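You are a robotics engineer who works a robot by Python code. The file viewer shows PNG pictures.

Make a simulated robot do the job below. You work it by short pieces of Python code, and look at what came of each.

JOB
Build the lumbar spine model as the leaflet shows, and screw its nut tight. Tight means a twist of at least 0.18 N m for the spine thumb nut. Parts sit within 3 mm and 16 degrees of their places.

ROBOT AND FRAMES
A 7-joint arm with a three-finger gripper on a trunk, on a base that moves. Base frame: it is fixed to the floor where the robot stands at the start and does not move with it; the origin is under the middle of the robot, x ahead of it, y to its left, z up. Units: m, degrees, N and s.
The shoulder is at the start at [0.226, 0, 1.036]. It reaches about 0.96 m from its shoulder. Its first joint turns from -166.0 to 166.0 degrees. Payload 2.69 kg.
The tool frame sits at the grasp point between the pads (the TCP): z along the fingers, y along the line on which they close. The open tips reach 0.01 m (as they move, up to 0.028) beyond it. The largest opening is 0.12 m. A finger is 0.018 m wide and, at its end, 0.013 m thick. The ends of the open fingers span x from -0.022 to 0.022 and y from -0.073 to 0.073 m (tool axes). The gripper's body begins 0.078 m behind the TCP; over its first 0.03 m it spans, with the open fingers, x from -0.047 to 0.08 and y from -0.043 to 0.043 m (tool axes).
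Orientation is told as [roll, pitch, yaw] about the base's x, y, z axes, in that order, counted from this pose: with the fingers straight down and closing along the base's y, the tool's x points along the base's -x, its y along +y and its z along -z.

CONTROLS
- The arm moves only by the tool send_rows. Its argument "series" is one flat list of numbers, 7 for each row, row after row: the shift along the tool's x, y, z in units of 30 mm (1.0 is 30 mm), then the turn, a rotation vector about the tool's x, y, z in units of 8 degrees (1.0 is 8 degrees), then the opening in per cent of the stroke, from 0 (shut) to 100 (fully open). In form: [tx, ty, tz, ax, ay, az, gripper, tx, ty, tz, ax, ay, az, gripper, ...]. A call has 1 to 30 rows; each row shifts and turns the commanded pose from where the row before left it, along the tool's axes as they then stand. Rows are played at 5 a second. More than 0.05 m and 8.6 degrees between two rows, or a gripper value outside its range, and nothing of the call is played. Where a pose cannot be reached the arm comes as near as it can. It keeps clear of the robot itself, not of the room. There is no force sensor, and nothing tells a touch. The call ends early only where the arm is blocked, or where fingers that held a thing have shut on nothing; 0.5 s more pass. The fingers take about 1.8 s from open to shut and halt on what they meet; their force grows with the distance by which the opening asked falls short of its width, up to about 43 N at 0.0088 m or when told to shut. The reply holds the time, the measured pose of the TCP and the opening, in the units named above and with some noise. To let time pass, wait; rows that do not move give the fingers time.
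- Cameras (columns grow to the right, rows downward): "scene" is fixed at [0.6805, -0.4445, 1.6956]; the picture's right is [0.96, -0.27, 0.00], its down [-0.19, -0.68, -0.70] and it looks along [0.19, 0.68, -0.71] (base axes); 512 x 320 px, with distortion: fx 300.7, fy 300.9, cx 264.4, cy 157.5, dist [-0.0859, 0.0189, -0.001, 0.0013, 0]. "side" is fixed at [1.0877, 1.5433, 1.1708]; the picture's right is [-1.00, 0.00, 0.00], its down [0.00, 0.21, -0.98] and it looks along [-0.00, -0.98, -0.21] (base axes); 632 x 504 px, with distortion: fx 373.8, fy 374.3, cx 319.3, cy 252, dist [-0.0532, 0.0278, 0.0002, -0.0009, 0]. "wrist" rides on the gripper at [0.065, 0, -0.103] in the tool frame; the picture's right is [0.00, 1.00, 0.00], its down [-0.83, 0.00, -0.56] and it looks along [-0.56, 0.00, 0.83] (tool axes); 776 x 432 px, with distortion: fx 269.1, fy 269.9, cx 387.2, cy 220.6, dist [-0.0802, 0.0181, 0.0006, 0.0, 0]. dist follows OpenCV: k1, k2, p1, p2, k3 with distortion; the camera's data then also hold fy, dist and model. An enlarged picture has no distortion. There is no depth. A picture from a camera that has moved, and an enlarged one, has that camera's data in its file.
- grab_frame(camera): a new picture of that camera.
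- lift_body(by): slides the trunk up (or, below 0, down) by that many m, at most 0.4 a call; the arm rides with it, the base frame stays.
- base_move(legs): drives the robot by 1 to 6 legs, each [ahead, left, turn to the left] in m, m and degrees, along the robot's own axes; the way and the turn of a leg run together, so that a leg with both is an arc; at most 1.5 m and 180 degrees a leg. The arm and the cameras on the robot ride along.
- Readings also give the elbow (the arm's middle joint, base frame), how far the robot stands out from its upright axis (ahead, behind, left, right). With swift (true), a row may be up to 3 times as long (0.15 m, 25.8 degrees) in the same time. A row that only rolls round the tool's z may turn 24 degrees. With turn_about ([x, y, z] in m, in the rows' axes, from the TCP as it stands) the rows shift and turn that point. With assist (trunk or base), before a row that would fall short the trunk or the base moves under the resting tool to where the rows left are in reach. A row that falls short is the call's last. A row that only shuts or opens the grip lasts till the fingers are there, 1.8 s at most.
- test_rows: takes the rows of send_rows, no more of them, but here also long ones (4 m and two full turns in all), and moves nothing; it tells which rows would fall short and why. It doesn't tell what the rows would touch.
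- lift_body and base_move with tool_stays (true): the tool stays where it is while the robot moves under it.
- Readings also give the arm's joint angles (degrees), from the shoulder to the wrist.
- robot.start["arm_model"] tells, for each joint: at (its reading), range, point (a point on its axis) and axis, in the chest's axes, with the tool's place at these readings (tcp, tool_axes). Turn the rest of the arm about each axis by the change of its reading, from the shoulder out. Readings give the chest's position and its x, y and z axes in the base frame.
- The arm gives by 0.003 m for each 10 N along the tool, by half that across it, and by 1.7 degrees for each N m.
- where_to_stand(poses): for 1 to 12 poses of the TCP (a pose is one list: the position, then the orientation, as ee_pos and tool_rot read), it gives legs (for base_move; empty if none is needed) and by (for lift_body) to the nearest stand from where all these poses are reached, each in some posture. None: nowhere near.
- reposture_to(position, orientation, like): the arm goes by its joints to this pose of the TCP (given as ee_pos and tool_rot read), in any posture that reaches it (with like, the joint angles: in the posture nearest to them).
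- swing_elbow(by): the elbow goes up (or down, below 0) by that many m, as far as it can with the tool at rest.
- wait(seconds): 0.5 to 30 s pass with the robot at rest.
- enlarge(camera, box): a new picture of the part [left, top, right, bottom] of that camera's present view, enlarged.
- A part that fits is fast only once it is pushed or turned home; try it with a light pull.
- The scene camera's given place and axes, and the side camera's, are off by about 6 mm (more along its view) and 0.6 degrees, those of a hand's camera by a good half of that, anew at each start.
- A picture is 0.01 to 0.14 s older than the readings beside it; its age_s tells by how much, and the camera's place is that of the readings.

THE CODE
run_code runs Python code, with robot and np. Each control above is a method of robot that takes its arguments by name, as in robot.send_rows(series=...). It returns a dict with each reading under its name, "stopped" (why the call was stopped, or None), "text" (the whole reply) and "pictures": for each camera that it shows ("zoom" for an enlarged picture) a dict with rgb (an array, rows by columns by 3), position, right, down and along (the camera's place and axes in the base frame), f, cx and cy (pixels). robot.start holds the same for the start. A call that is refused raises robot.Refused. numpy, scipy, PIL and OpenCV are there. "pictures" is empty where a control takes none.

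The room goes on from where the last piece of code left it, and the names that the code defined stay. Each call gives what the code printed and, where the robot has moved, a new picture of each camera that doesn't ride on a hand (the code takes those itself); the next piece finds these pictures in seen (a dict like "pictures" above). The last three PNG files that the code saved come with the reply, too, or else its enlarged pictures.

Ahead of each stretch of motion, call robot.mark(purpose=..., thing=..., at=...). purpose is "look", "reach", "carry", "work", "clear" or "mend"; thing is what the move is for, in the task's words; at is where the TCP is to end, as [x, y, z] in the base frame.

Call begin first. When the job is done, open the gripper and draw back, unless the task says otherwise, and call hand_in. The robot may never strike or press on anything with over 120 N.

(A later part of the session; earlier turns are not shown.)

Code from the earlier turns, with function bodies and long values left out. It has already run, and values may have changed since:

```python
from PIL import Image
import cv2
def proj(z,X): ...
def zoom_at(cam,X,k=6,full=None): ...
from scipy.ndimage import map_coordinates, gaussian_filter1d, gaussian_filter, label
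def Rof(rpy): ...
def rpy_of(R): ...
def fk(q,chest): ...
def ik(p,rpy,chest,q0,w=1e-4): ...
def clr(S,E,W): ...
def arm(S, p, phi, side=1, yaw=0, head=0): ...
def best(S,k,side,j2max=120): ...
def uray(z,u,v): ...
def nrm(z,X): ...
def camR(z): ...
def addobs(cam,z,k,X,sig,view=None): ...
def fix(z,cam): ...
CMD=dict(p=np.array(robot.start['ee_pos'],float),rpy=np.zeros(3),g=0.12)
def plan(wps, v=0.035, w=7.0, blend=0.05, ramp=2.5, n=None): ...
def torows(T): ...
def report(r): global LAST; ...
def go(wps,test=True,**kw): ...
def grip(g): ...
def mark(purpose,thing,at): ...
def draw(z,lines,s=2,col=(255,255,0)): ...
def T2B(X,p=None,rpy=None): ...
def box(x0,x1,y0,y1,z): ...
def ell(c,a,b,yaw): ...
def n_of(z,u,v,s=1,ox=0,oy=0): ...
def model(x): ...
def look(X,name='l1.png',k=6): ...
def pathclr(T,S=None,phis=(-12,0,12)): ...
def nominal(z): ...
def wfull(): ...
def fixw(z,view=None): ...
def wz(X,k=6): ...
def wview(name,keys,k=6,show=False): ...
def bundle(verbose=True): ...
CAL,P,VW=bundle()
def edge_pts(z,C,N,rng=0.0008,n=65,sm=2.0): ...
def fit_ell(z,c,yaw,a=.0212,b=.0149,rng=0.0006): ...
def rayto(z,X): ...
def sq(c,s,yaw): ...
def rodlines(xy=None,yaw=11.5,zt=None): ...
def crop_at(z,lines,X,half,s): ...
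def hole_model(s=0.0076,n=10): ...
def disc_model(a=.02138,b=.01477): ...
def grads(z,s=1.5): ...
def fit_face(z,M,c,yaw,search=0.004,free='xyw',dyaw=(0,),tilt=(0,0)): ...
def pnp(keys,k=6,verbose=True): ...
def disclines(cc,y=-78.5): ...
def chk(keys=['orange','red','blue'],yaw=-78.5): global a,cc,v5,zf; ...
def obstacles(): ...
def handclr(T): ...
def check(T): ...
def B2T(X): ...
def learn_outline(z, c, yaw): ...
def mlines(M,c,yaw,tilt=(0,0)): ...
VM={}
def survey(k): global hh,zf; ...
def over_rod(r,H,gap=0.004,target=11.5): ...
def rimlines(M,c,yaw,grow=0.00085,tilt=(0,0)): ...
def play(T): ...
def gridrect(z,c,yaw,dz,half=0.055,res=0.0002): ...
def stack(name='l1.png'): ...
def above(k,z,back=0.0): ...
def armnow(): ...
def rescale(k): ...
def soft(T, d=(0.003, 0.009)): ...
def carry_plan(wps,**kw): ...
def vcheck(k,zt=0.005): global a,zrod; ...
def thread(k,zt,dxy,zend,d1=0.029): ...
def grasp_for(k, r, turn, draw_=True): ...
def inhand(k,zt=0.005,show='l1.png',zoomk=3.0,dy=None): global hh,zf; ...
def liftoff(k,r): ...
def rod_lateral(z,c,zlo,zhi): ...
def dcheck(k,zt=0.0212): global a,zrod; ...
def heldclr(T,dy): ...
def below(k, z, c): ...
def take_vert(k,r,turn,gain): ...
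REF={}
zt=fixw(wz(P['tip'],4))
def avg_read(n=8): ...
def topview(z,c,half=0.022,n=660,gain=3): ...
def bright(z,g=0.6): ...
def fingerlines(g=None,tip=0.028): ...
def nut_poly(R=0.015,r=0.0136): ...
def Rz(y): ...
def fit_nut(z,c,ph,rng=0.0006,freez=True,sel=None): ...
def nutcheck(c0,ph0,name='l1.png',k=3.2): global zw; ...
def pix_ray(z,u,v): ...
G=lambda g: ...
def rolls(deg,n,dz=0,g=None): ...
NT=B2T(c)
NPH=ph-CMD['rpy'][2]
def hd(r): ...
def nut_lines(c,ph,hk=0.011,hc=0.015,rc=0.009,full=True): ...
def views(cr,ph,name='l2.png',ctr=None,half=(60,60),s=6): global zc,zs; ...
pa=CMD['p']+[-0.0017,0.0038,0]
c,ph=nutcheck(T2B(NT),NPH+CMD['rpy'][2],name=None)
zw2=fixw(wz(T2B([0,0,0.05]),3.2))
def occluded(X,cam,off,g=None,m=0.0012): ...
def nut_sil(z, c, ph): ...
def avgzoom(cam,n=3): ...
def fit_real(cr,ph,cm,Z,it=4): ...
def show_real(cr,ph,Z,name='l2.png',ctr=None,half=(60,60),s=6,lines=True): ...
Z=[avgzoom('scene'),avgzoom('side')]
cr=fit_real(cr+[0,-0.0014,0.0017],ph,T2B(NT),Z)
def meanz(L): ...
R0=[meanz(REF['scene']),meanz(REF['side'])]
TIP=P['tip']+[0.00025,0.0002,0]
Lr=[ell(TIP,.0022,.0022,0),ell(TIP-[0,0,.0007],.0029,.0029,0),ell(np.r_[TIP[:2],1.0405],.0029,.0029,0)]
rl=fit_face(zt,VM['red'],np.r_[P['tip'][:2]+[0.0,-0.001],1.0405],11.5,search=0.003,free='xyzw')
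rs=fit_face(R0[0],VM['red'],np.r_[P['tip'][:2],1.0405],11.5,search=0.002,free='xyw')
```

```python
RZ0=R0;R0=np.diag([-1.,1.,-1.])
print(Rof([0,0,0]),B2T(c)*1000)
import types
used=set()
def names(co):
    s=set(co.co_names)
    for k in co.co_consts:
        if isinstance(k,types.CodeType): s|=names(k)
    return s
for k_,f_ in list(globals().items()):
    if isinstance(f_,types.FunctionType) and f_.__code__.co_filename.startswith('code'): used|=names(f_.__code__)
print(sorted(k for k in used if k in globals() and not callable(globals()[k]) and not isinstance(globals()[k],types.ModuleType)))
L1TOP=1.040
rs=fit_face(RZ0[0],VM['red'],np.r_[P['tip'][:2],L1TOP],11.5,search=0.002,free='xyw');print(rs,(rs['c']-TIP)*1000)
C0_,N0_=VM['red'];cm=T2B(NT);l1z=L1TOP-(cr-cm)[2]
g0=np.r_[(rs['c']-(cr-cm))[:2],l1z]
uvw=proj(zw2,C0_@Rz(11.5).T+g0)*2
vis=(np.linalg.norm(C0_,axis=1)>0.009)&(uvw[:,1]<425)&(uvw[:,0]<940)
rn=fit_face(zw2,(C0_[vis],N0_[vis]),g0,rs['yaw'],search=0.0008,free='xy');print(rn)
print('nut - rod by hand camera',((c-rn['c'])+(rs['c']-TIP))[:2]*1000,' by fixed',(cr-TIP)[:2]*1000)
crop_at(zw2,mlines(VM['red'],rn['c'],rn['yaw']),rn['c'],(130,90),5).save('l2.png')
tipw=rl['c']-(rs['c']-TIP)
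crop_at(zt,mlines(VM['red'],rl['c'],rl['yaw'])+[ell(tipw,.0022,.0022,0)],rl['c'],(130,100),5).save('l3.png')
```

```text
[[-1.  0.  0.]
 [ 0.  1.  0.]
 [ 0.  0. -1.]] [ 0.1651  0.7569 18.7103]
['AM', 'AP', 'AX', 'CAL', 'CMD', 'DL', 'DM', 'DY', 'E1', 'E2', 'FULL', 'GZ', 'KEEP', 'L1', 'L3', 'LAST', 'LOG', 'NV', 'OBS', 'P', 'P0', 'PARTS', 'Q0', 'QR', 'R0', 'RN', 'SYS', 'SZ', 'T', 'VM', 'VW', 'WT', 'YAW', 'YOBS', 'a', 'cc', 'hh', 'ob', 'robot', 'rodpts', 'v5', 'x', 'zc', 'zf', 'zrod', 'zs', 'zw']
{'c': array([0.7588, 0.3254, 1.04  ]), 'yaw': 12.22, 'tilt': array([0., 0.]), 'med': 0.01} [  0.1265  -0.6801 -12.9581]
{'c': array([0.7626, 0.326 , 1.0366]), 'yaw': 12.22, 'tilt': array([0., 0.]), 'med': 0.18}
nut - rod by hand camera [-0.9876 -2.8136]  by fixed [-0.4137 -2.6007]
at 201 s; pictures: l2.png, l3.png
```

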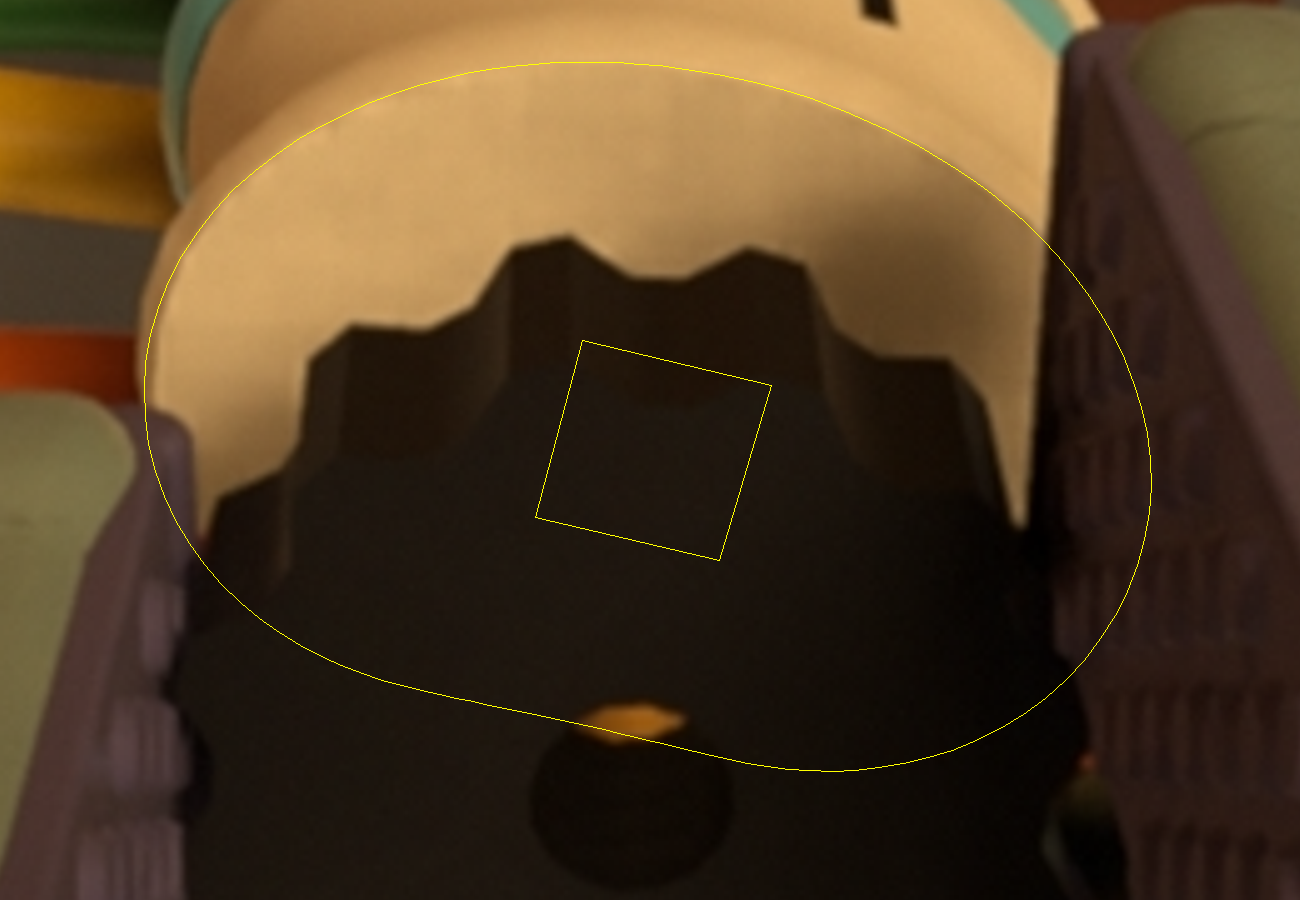

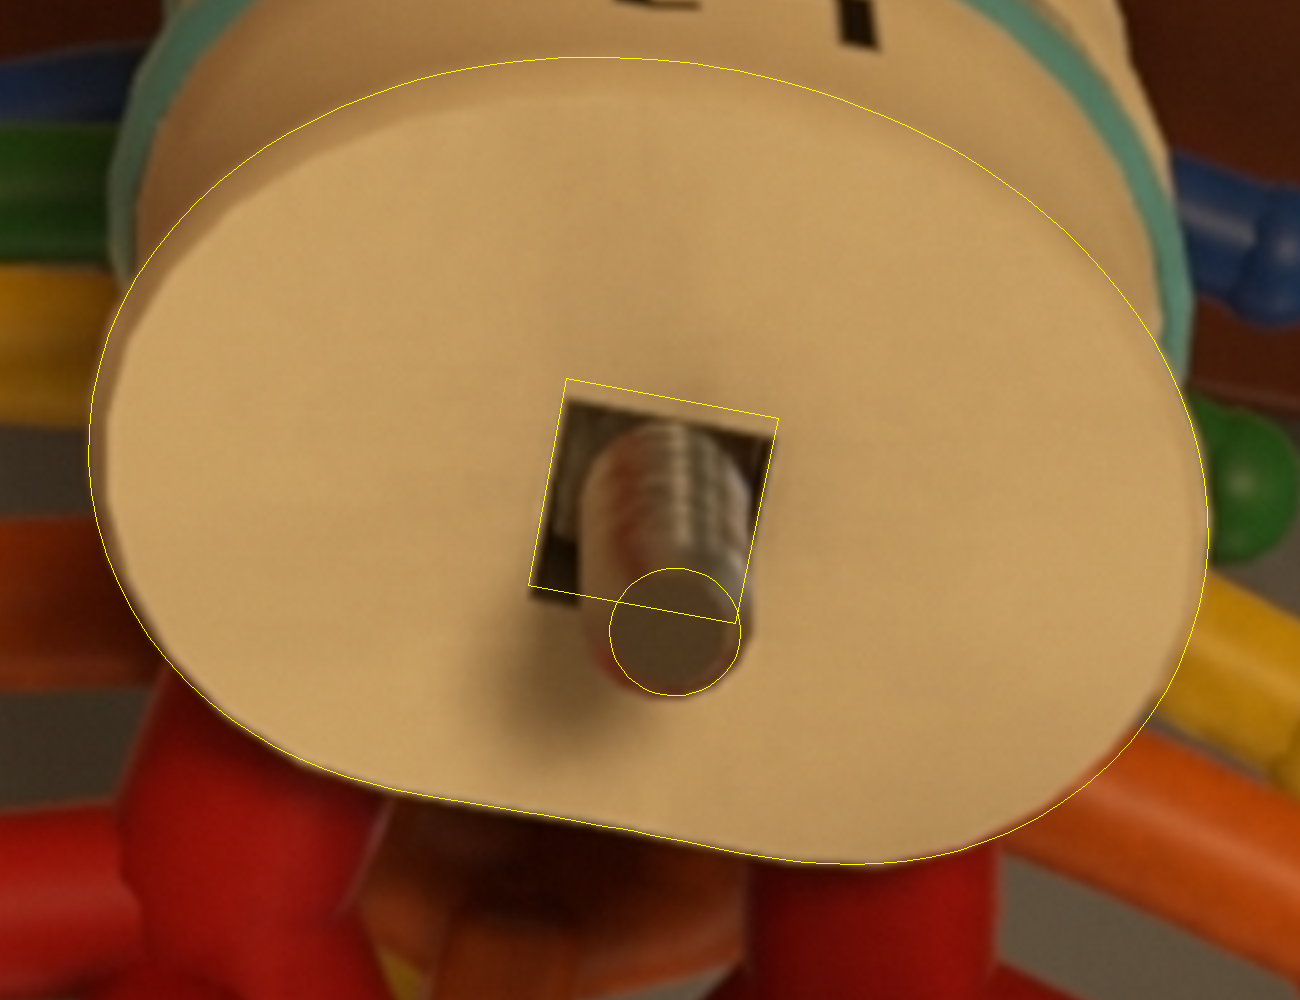

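```python
dv=np.array([0.0003,0.0021,-0.0038])
go([(CMD['p']+dv,None,None)],v=0.003,ramp=1)
Z=[avgzoom('scene'),avgzoom('side')]
cr=fit_real(cr+dv,ph,T2B(NT),Z,it=5);show_real(cr,ph,Z,half=(45,45),s=8);print((cr-TIP)*1000)
```

```text
t 202.0 stop None pos [0.7596, 0.3258, 1.0865] err mm [-2.7  0.4  1.8] rot [-0.1, 0.2, 25.6] cmd [ 0.  0. 26.] open 0.0288 
  q [71.1, 107.4, -56.5, 110.0, -60.0, 113.4, -155.3] elbow [0.5271, 0.1001, 1.1657] chest [0.2934, 0.4064, 1.0384]
real nut: off rod mm [0.72 0.25] bottom over tip 1.61 over L1 14.06 n [92, 106] real-model [-2.6  0.3  3.4]
[ 0.4659  0.0498 16.6068]
at 202 s; pictures: scene, side, l2.png
```

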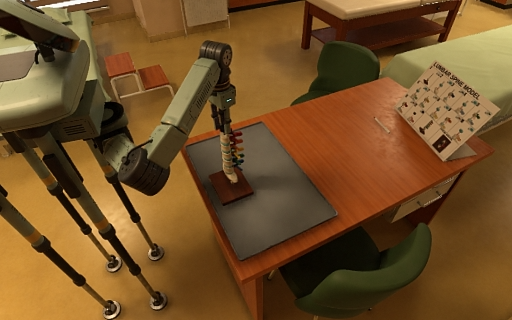

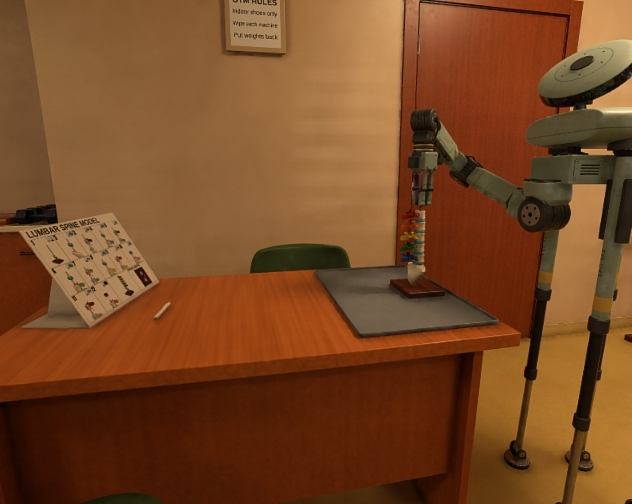

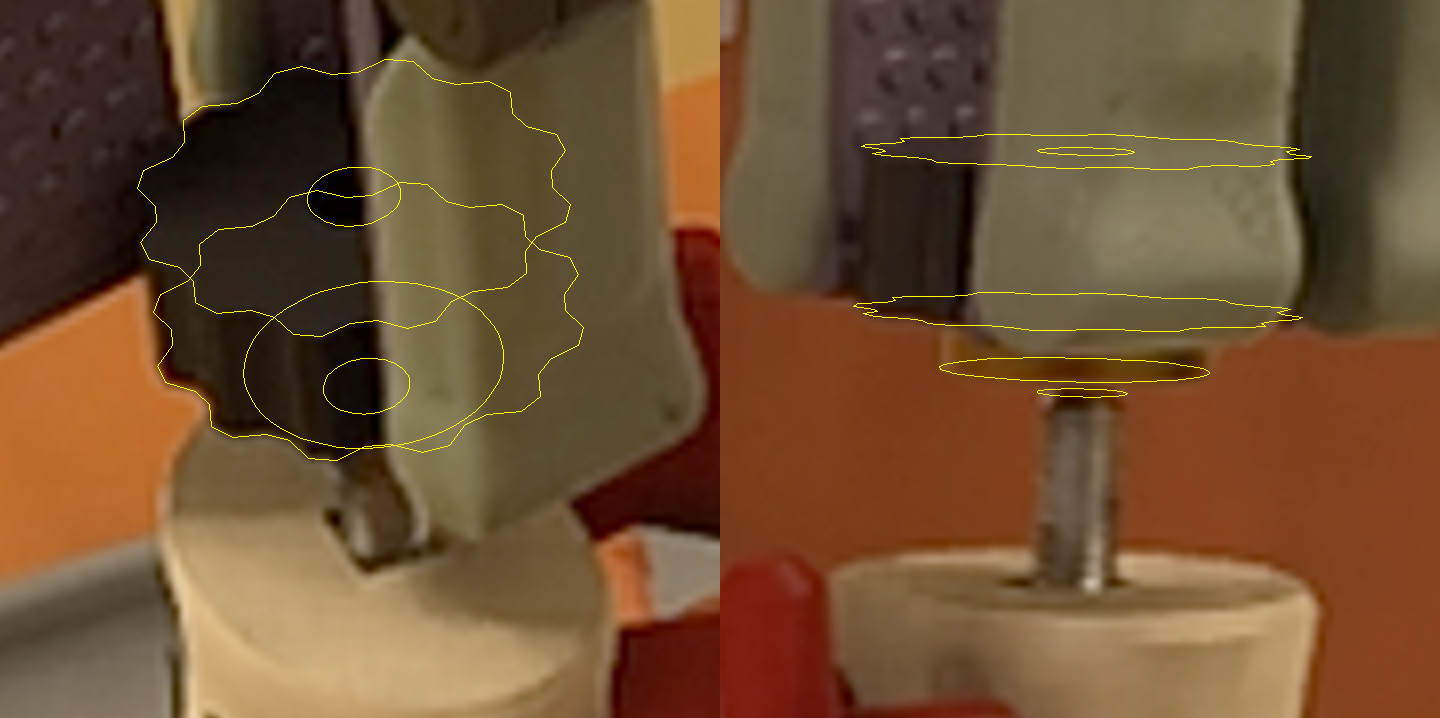

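```python
dv=np.array([-0.0002,0.0,-0.0043])
go([(CMD['p']+dv,None,None)],v=0.002,ramp=1)
c,ph=nutcheck(T2B(NT),NPH+CMD['rpy'][2],name=None)
Z=[avgzoom('scene'),avgzoom('side')]
cr=fit_real(cr+dv*0.8,ph,T2B(NT),Z,it=5);show_real(cr,ph,Z,half=(45,45),s=8);print((cr-TIP)*1000)
```

```text
t 203.0 stop None pos [0.7575, 0.3259, 1.0815] err mm [-4.6  0.5  1.1] rot [-0.1, 0.2, 25.6] cmd [ 0.  0. 26.] open 0.0288 
  q [72.5, 108.8, -57.9, 110.6, -59.3, 111.2, -156.4] elbow [0.5204, 0.0947, 1.1708] chest [0.2933, 0.4063, 1.0381]
nut in tool [ 0.47  0.75 18.2 ] phase rel 11.59 err 0.045
real nut: off rod mm [ 0.05 -2.04] bottom over tip -1.47 over L1 10.99 n [93, 71] real-model [-3.  -2.   4.6]
[-0.202  -2.2381 13.5274]
at 203 s; pictures: scene, side, l2.png
```

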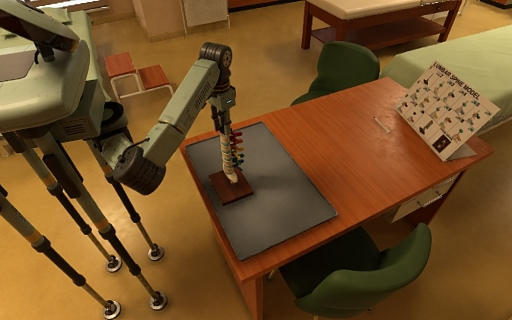

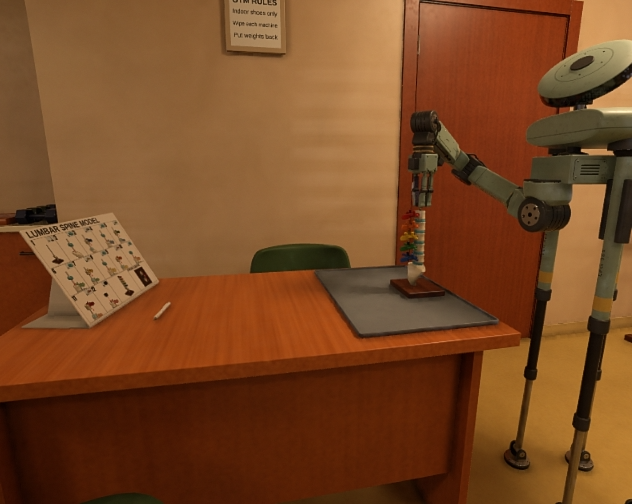

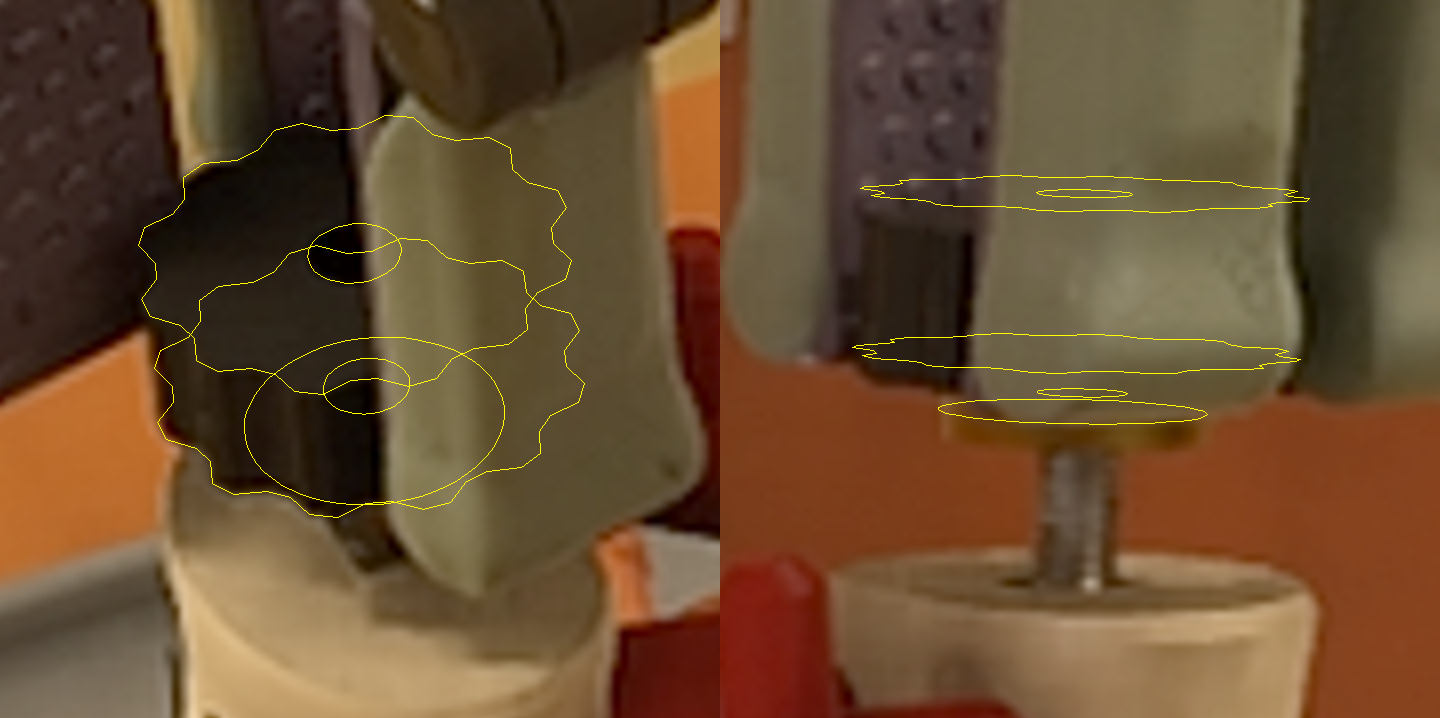

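```python
def coarse(cr,ph,cm,Z,rz=0.003,rxy=0.0016):
    D=np.array([[i,j,k] for i in np.arange(-rxy,rxy+1e-9,.0004) for j in np.arange(-rxy,rxy+1e-9,.0004) for k in np.arange(-rz,rz+1e-9,.0003)]);sc=np.zeros(len(D))
    for z in Z:
        uv,n=nut_sil(z,cr,ph);ctr=cr-[0,0,.007];dep=(ctr-z['position'])@z['along']
        X=np.array([z['position']+pix_ray(z,*p)*dep for p in uv]);ok=~occluded(X,z['position'],cr-cm);uv,n=uv[ok],n[ok]
        if not len(uv): continue
        n=n*np.sign(((uv-proj(z,ctr)[0])*n).sum(1).mean())
        J=np.array([(proj(z,ctr+v*1e-3)-proj(z,ctr))[0] for v in np.eye(3)])
        pp=uv[None]+(D*1000@J)[:,None];im=np.log(gaussian_filter(z['rgb'][...,0].astype(float),0.6)+15)
        s=lambda p: map_coordinates(im,[p[...,1],p[...,0]],order=1)
        sc+=np.clip(s(pp+n*0.8)-s(pp-n*0.8),-.2,0.35).sum(1)
    return cr+D[sc.argmax()]
def fit_real2(cr,ph,cm,Z):
    cr=coarse(cr,ph,cm,Z)
    for k in range(3):
        A=[];b=[];cnt=[]
        for z in Z:
            uv,n=nut_sil(z,cr,ph);ctr=cr-[0,0,.007];dep=(ctr-z['position'])@z['along']
            X=np.array([z['position']+pix_ray(z,*p)*dep for p in uv])
            ok=~occluded(X,z['position'],cr-cm);uv,n=uv[ok],n[ok]
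            if not len(uv): cnt.append(0);continue
            rg=1.2;ds=np.linspace(-rg-1,rg+1,61);pp=uv[:,None]+n[:,None]*ds[None,:,None]
            Gd=np.sqrt(sum(gaussian_filter1d(map_coordinates(z['rgb'][...,ch].astype(float),[pp[...,1],pp[...,0]],order=1),4,axis=1,order=1)**2 for ch in range(3)))/(ds[1]-ds[0])
            e=ds[Gd.argmax(1)];w=np.minimum(1,Gd.max(1)/20)*(abs(e)<rg)/np.sqrt(1+(e/0.8)**2)
            J=np.array([(proj(z,ctr+v*1e-3)-proj(z,ctr))[0] for v in np.eye(3)])
            A.append((n@J.T)*w[:,None]);b.append(e*w);cnt.append(int(w.sum()))
        cr=cr+np.linalg.lstsq(np.vstack(A+[np.eye(3)*.3]),np.r_[np.concatenate(b),0,0,0],rcond=None)[0]/1000
    print('real nut: off rod mm',((cr-TIP)[:2]*1000).round(2),'gap to L1',round((cr[2]-.015-L1TOP)*1000,2),'n',cnt,'real-model',((cr-cm)*1000).round(1))
    return cr
def ncheck(guess=None,lines=True):
    global c,ph,cr,Z
    c,ph=nutcheck(T2B(NT),NPH+CMD['rpy'][2],name=None)
    Z=[avgzoom('scene'),avgzoom('side')]
    cr=fit_real2(np.r_[TIP[:2],T2B(NT)[2]+0.0032] if guess is None else guess,ph,T2B(NT),Z);show_real(cr,ph,Z,half=(45,45),s=8,ctr=TIP-[0,0,.003],lines=lines)
ncheck()
go([(CMD['p']-[0,0,0.0035],None,None)],v=0.002,ramp=1)
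ncheck()
```

```text
nut in tool [ 0.3   0.75 18.45] phase rel 11.61 err 0.048
real nut: off rod mm [ 0.21 -0.46] gap to L1 9.87 n [64, 78] real-model [-2.6 -0.3  3. ]
t 203.9 stop None pos [0.7579, 0.3259, 1.0792] err mm [-4.2  0.5  2.3] rot [-0.1, 0.2, 25.6] cmd [ 0.  0. 26.] open 0.0288 
  q [72.6, 108.5, -58.1, 111.0, -59.5, 111.0, -156.3] elbow [0.5204, 0.0931, 1.17] chest [0.2934, 0.4063, 1.0381]
nut in tool [ 0.5   0.75 18.14] phase rel 11.51 err 0.043
real nut: off rod mm [ 0.28 -0.41] gap to L1 6.64 n [90, 94] real-model [-2.5 -0.2  3.2]
at 204 s; pictures: scene, side, l2.png
```

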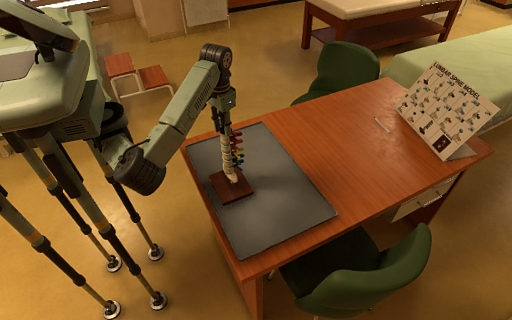

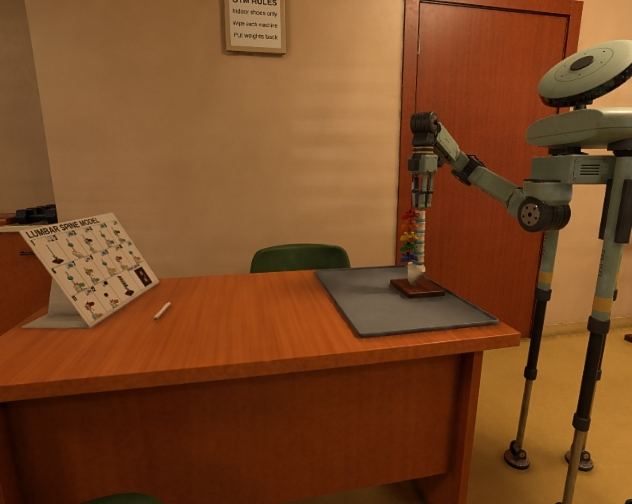

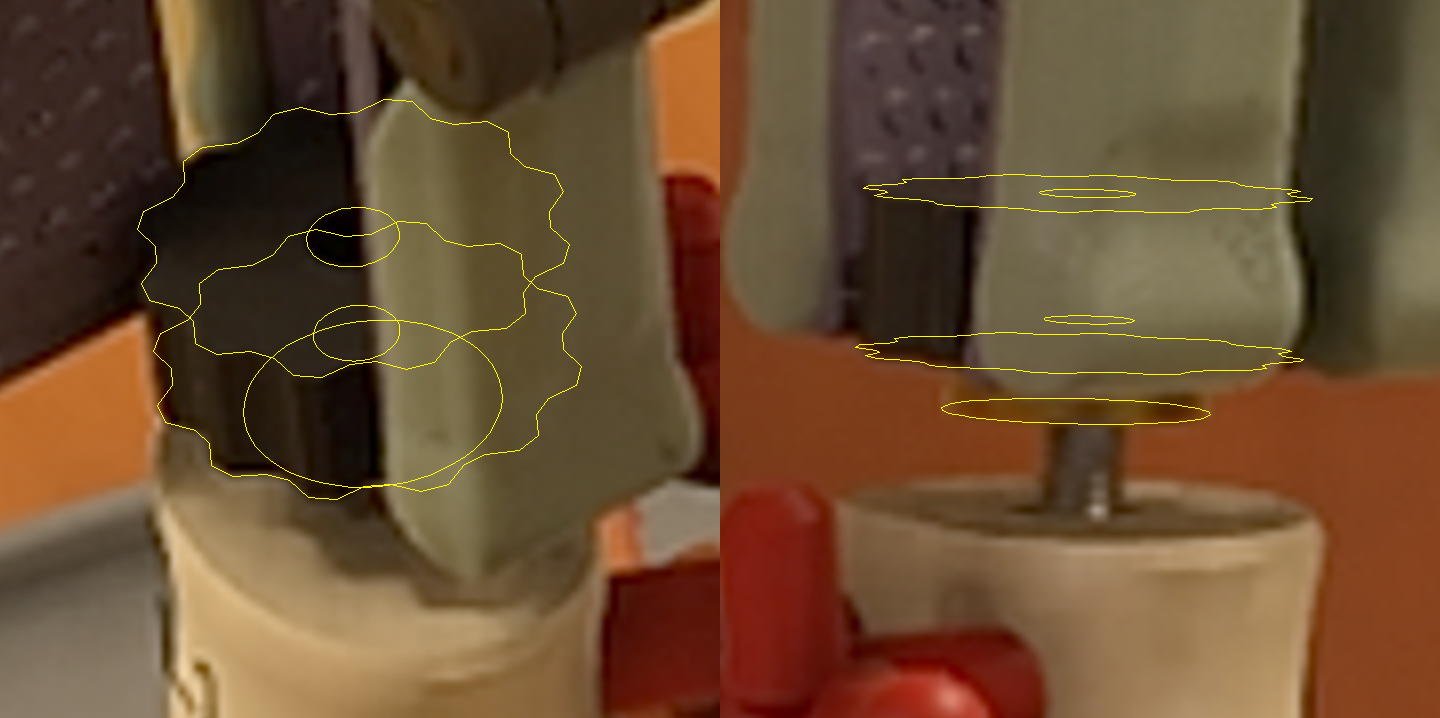

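```python
go([(CMD['p']-[0,0,0.004],None,None)],v=0.002,ramp=1)
ncheck()
```

```text
t 204.8 stop None pos [0.7587, 0.3251, 1.0756] err mm [-3.4 -0.3  2.7] rot [-0.1, 0.3, 25.6] cmd [ 0.  0. 26.] open 0.0288 
  q [72.6, 108.3, -58.3, 111.3, -59.7, 110.9, -156.1] elbow [0.5201, 0.0964, 1.168] chest [0.2932, 0.4063, 1.0382]
nut in tool [ 0.36  0.75 18.35] phase rel 11.49 err 0.041
real nut: off rod mm [-0.19 -0.25] gap to L1 3.95 n [91, 99] real-model [-3.  -0.   4.5]
at 205 s; pictures: scene, side, l2.png
```

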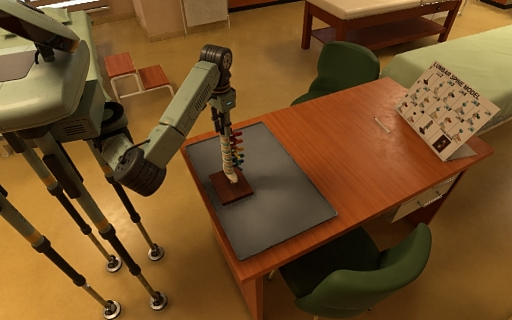

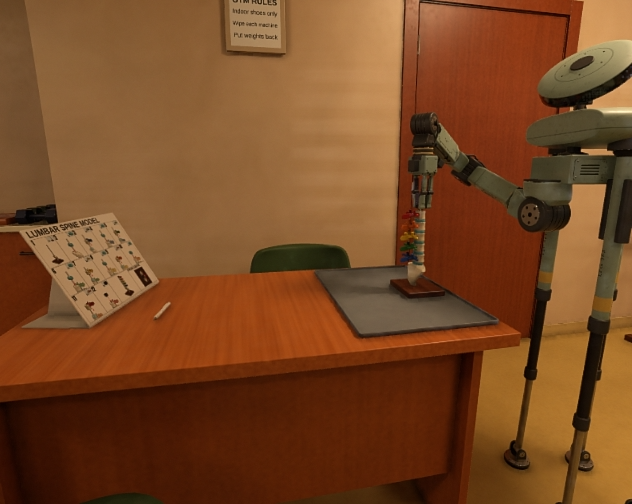

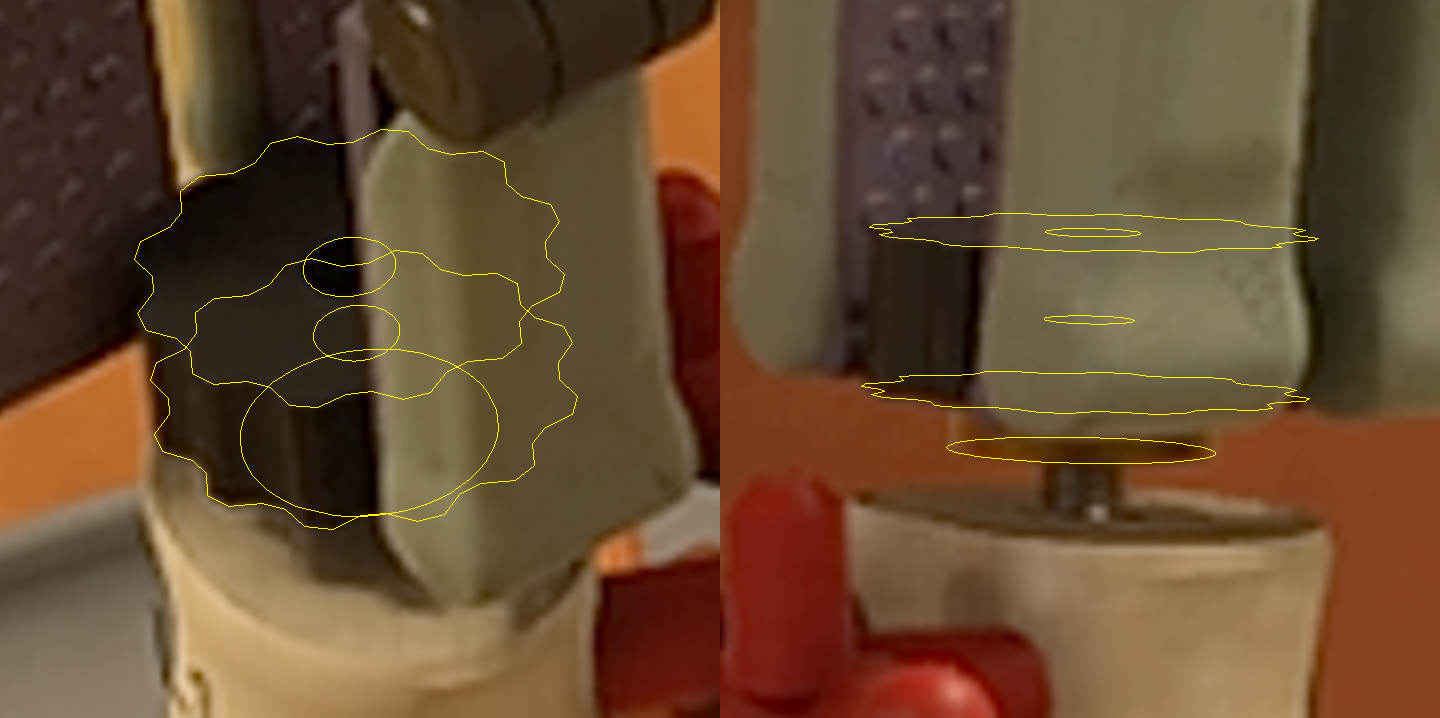

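```python
stack('l1.png')
NT=np.array([0.00033,0.00075,0.0184])
for n_,dz in[(13,0),(13,0.001),(26,0.001)]:
    try: print(n_,dz,robot.test_rows(series=rolls(310,n_,dz),turn_about=[float(v) for v in NT])['text'])
    except Exception as e: print(n_,dz,'refused',e)
print(LAST['text'])
def basecheck(name='l3.png'):
    out=[]
    for cam in('scene','side'):
        z=meanz([fix(zoom_at(cam,np.r_[P['tip'][:2],0.80]),cam) for _ in range(2)]);r=meanz(REF[cam+'_base'])
        a=z['rgb'].astype(float);b=r['rgb'].astype(float);a*=b.mean()/a.mean()
        u,v=proj(z,np.r_[P['tip'][:2],0.79])[0].astype(int);sl=np.s_[max(0,v-150):v+140,max(0,u-230):u+230]
        im=np.stack([a[...,1],b[...,1],b[...,1]],-1)[sl];out.append(cv2.resize(np.clip(im*2,0,255).astype(np.uint8),(690,435)))
    Image.fromarray(np.hstack(out)).save(name)
basecheck()
```

```text
13 0 every row is in reach
13 0.001 every row is in reach
26 0.001 every row is in reach
time_s: 204.8
ee_pos: [0.7587, 0.3251, 1.0756]
tool_rot: [-0.1, 0.3, 25.6]
opening: 0.0288
joint angles: [72.6, 108.3, -58.3, 111.3, -59.7, 110.9, -156.1]
elbow: [0.5201, 0.0964, 1.168]
joints allow a turn about the tool's z of: [40.0, -10.0]
trunk travel left (down, up): [-0.615, -0.002]
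robot x, y, heading: [0.1656, 0.4024, 0.1]
stands out: [0.644, 0.306, 0.306, 0.382]
chest position: [0.2932, 0.4063, 1.0382]
chest axes: [[1.0, 0.0, 0.0002], [0.0, 1.0, 0.0001], [-0.0002, -0.0001, 1.0]]
at 205 s; pictures: scene, side, l1.png, l3.png
```

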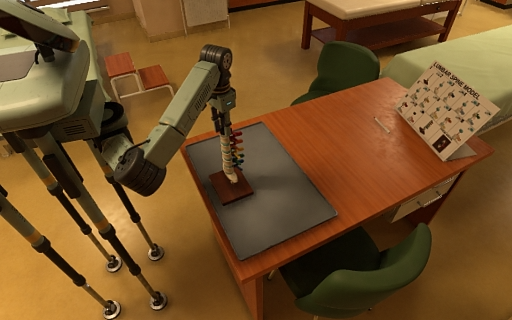

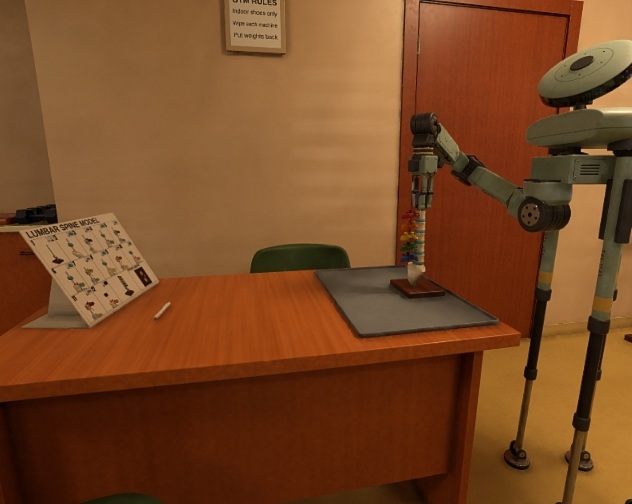

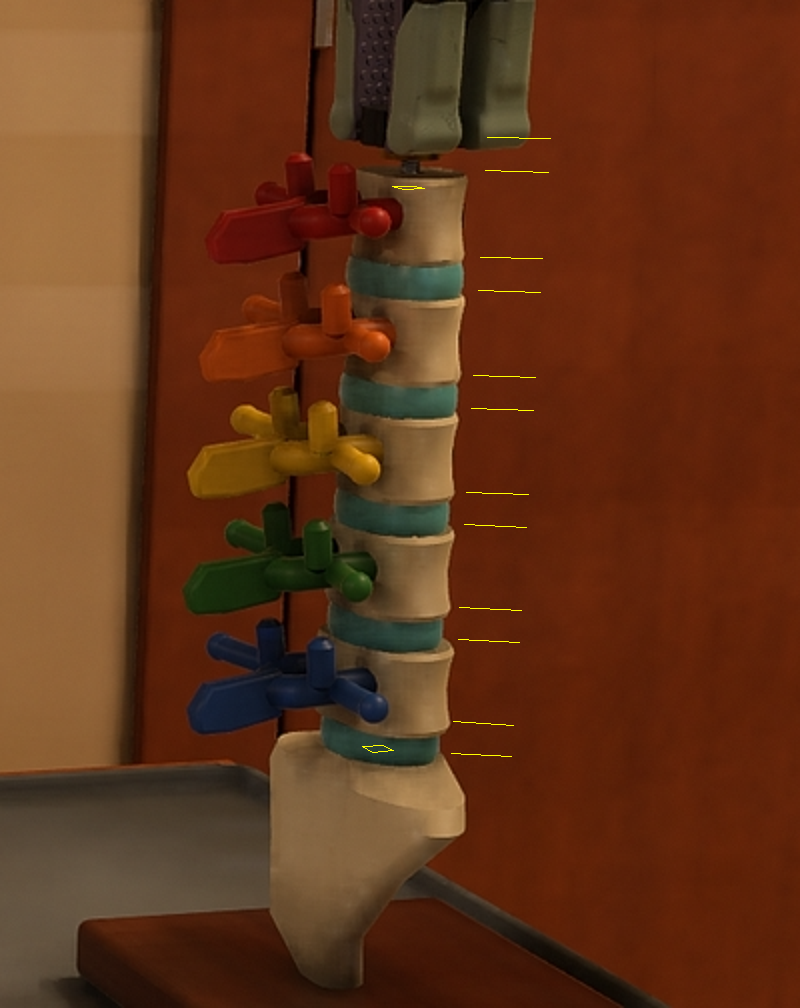

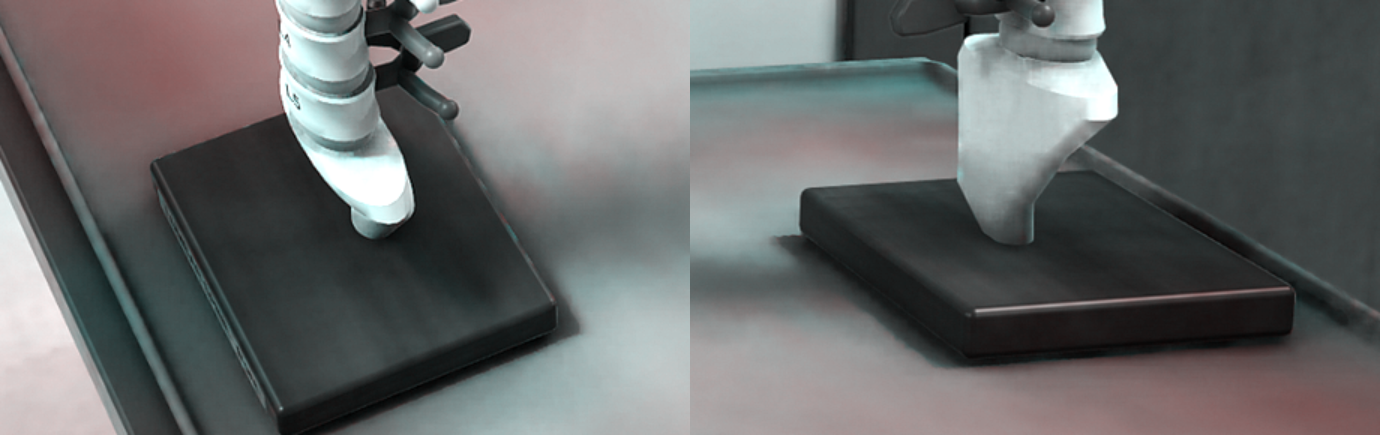

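```python
Z=[avgzoom('scene'),avgzoom('side')]
def cmp(Z,name,i,ctr,half=(80,50),s=5):
    Image.fromarray(np.hstack([np.array(crop_at(bright(z,0.7),[ell(np.r_[TIP[:2],L1TOP],.003,.003,0)],ctr,half,s))[:2*half[1]*s-2] for z in(RZ0[i],Z[i])])).save(name)
cmp(Z,'l1.png',0,TIP+[0.02,0,-0.02],(80,75),5);cmp(Z,'l2.png',1,TIP+[0.02,0,-0.025],(85,65),5)
```

```text
at 205 s; pictures: l1.png, l2.png
```

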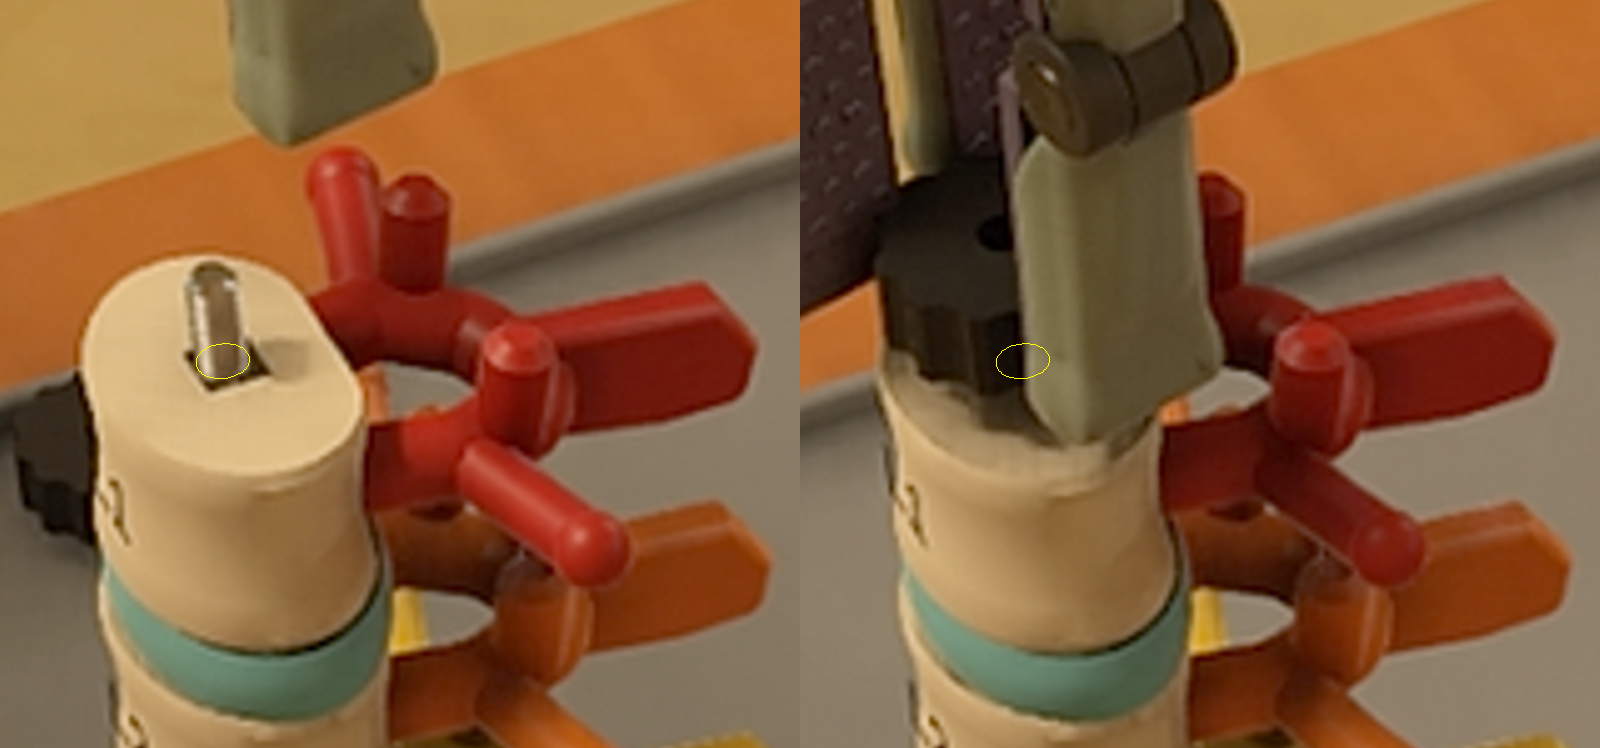

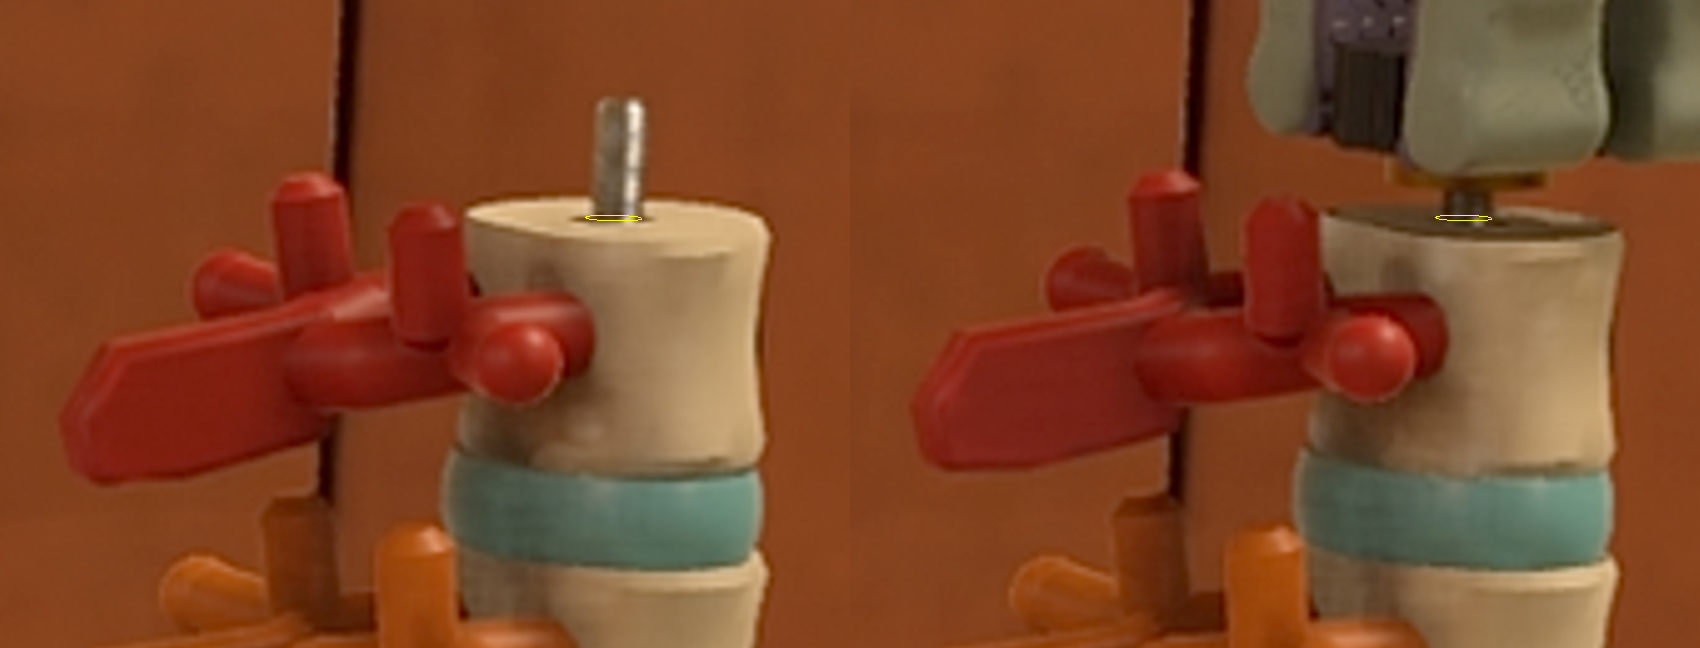

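```python
HIST=[]
def screw(deg,dz=0.0,wmax=16,g=None,about=None,dxy=(0,0),ramp=2.0):
    about=NT if about is None else np.array(about);g=CMD['g'] if g is None else g
    N=1
    while True:
        i=np.arange(N);sp=np.minimum(1,np.minimum((i+1)/(ramp+.5),(N-i)/(ramp+.5)))
        if sp.sum()*wmax>=abs(deg): break
        N+=1
    fr=sp/sp.sum();rows=[];yaw=CMD['rpy'][2];pt=T2B(about)
    for q in fr:
        sh=Rof([0,0,yaw]).T@np.r_[dxy,-dz]*q
        rows+=[float(v) for v in sh/0.03]+[0,0,float(deg*q/8),float(g/0.12*100)];yaw-=deg*q
    ta=[float(v) for v in about]
    t=robot.test_rows(series=rows,turn_about=ta)['text'];assert t.startswith('every row'),t
    r=robot.send_rows(series=rows,turn_about=ta)
    CMD['rpy']=np.array([0,0,yaw]);CMD['p']=pt+np.r_[dxy,-dz]-Rof(CMD['rpy'])@about;CMD['g']=g
    report(r);e=(r['tool_rot'][2]-yaw+180)%360-180;HIST.append((round(yaw,1),round(e,2),round(g,4)));print('yaw lag',round(e,2),r.get("joints allow a turn about the tool's z of"))
    if r['stopped']: print(r['text']);raise RuntimeError('stopped')
    return r
mark('work','spine thumb nut',np.r_[CMD['p'][:2],CMD['p'][2]-0.004])
screw(110,0.0004,wmax=12)
ncheck(cr-[0,0,0.0006]);basecheck()
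```

```text
t 207.4 stop None pos [0.7569, 0.3265, 1.0764] err mm [-3.9  1.   3.9] rot [0.0, -0.1, -84.2] cmd [  0.   0. -84.] open 0.0288 
  q [76.5, 114.3, -61.7, 111.6, -56.0, 104.7, -50.0] elbow [0.4957, 0.1029, 1.2006] chest [0.2932, 0.4064, 1.0385]
yaw lag -0.2 [10.0, -120.0]
nut in tool [ 0.14  0.77 18.82] phase rel 11.45 err 0.046
real nut: off rod mm [-0.28 -0.26] gap to L1 3.65 n [140, 129] real-model [-3.1 -0.   4.5]
at 207 s; pictures: scene, side, l2.png, l3.png
```

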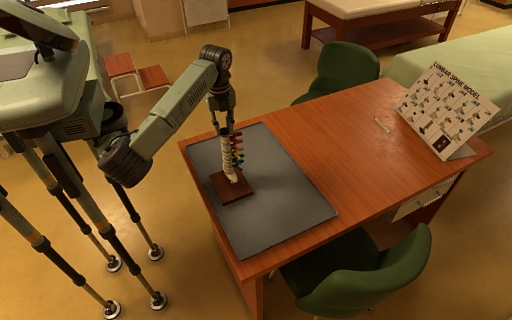

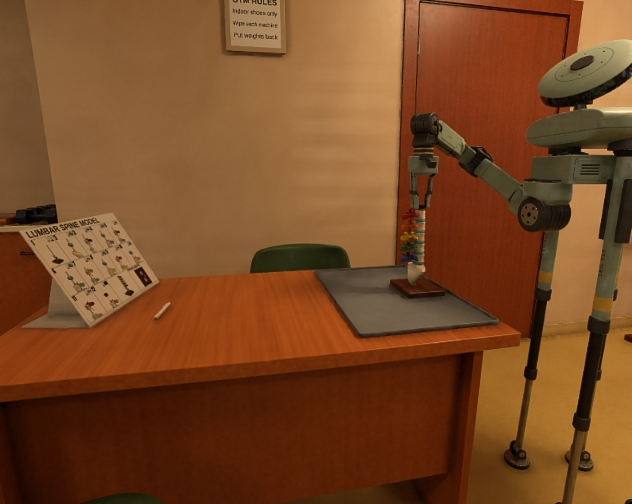

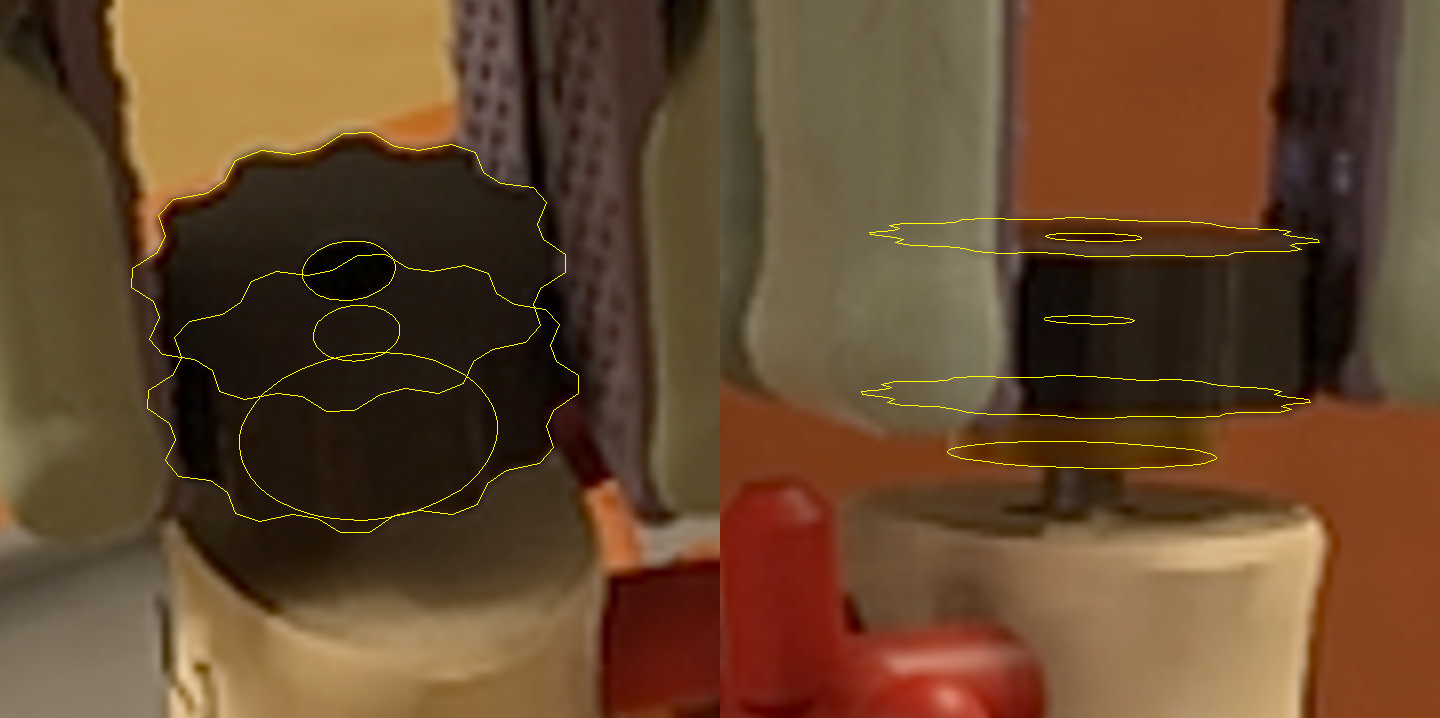

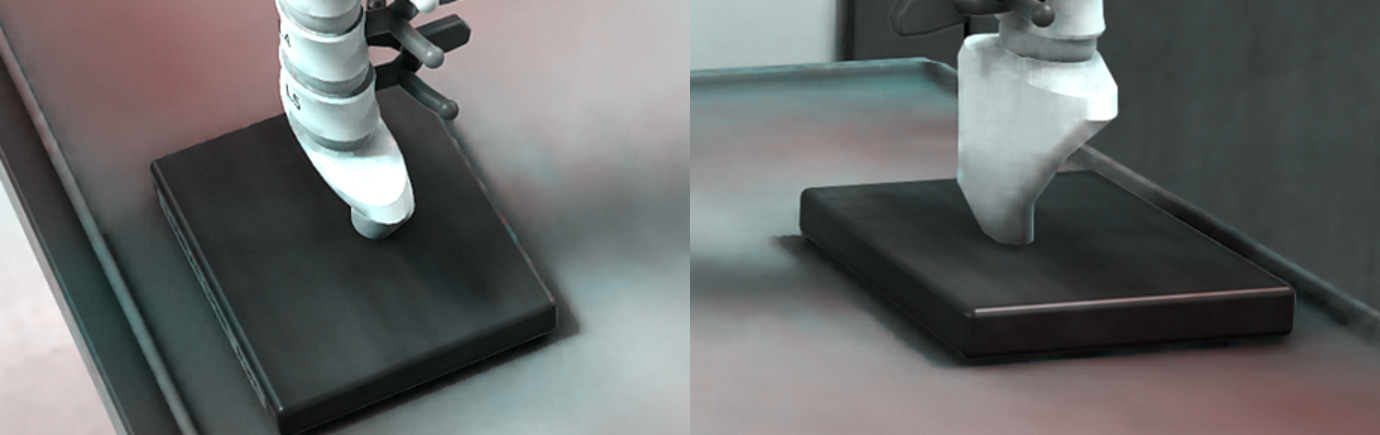

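```python
ta=[float(v) for v in NT]
for d_,n_ in[(20,2),(100,6),(208,10),(208,15),(208,26)]:
    print(d_,n_,robot.test_rows(series=rolls(d_,n_,d_/360e3),turn_about=ta)['text'],'|',robot.test_rows(series=rolls(d_,n_))['text'])
print(robot.test_rows(series=rolls(208,12,0.0006)+rolls(-320,16),turn_about=ta)['text'])
```

```text
20 2 every row is in reach | every row is in reach
100 6 every row is in reach | every row is in reach
208 10 every row is in reach | every row is in reach
208 15 every row is in reach | every row is in reach
208 26 every row is in reach | every row is in reach
every row is in reach
at 207 s; pictures: scene, side
```

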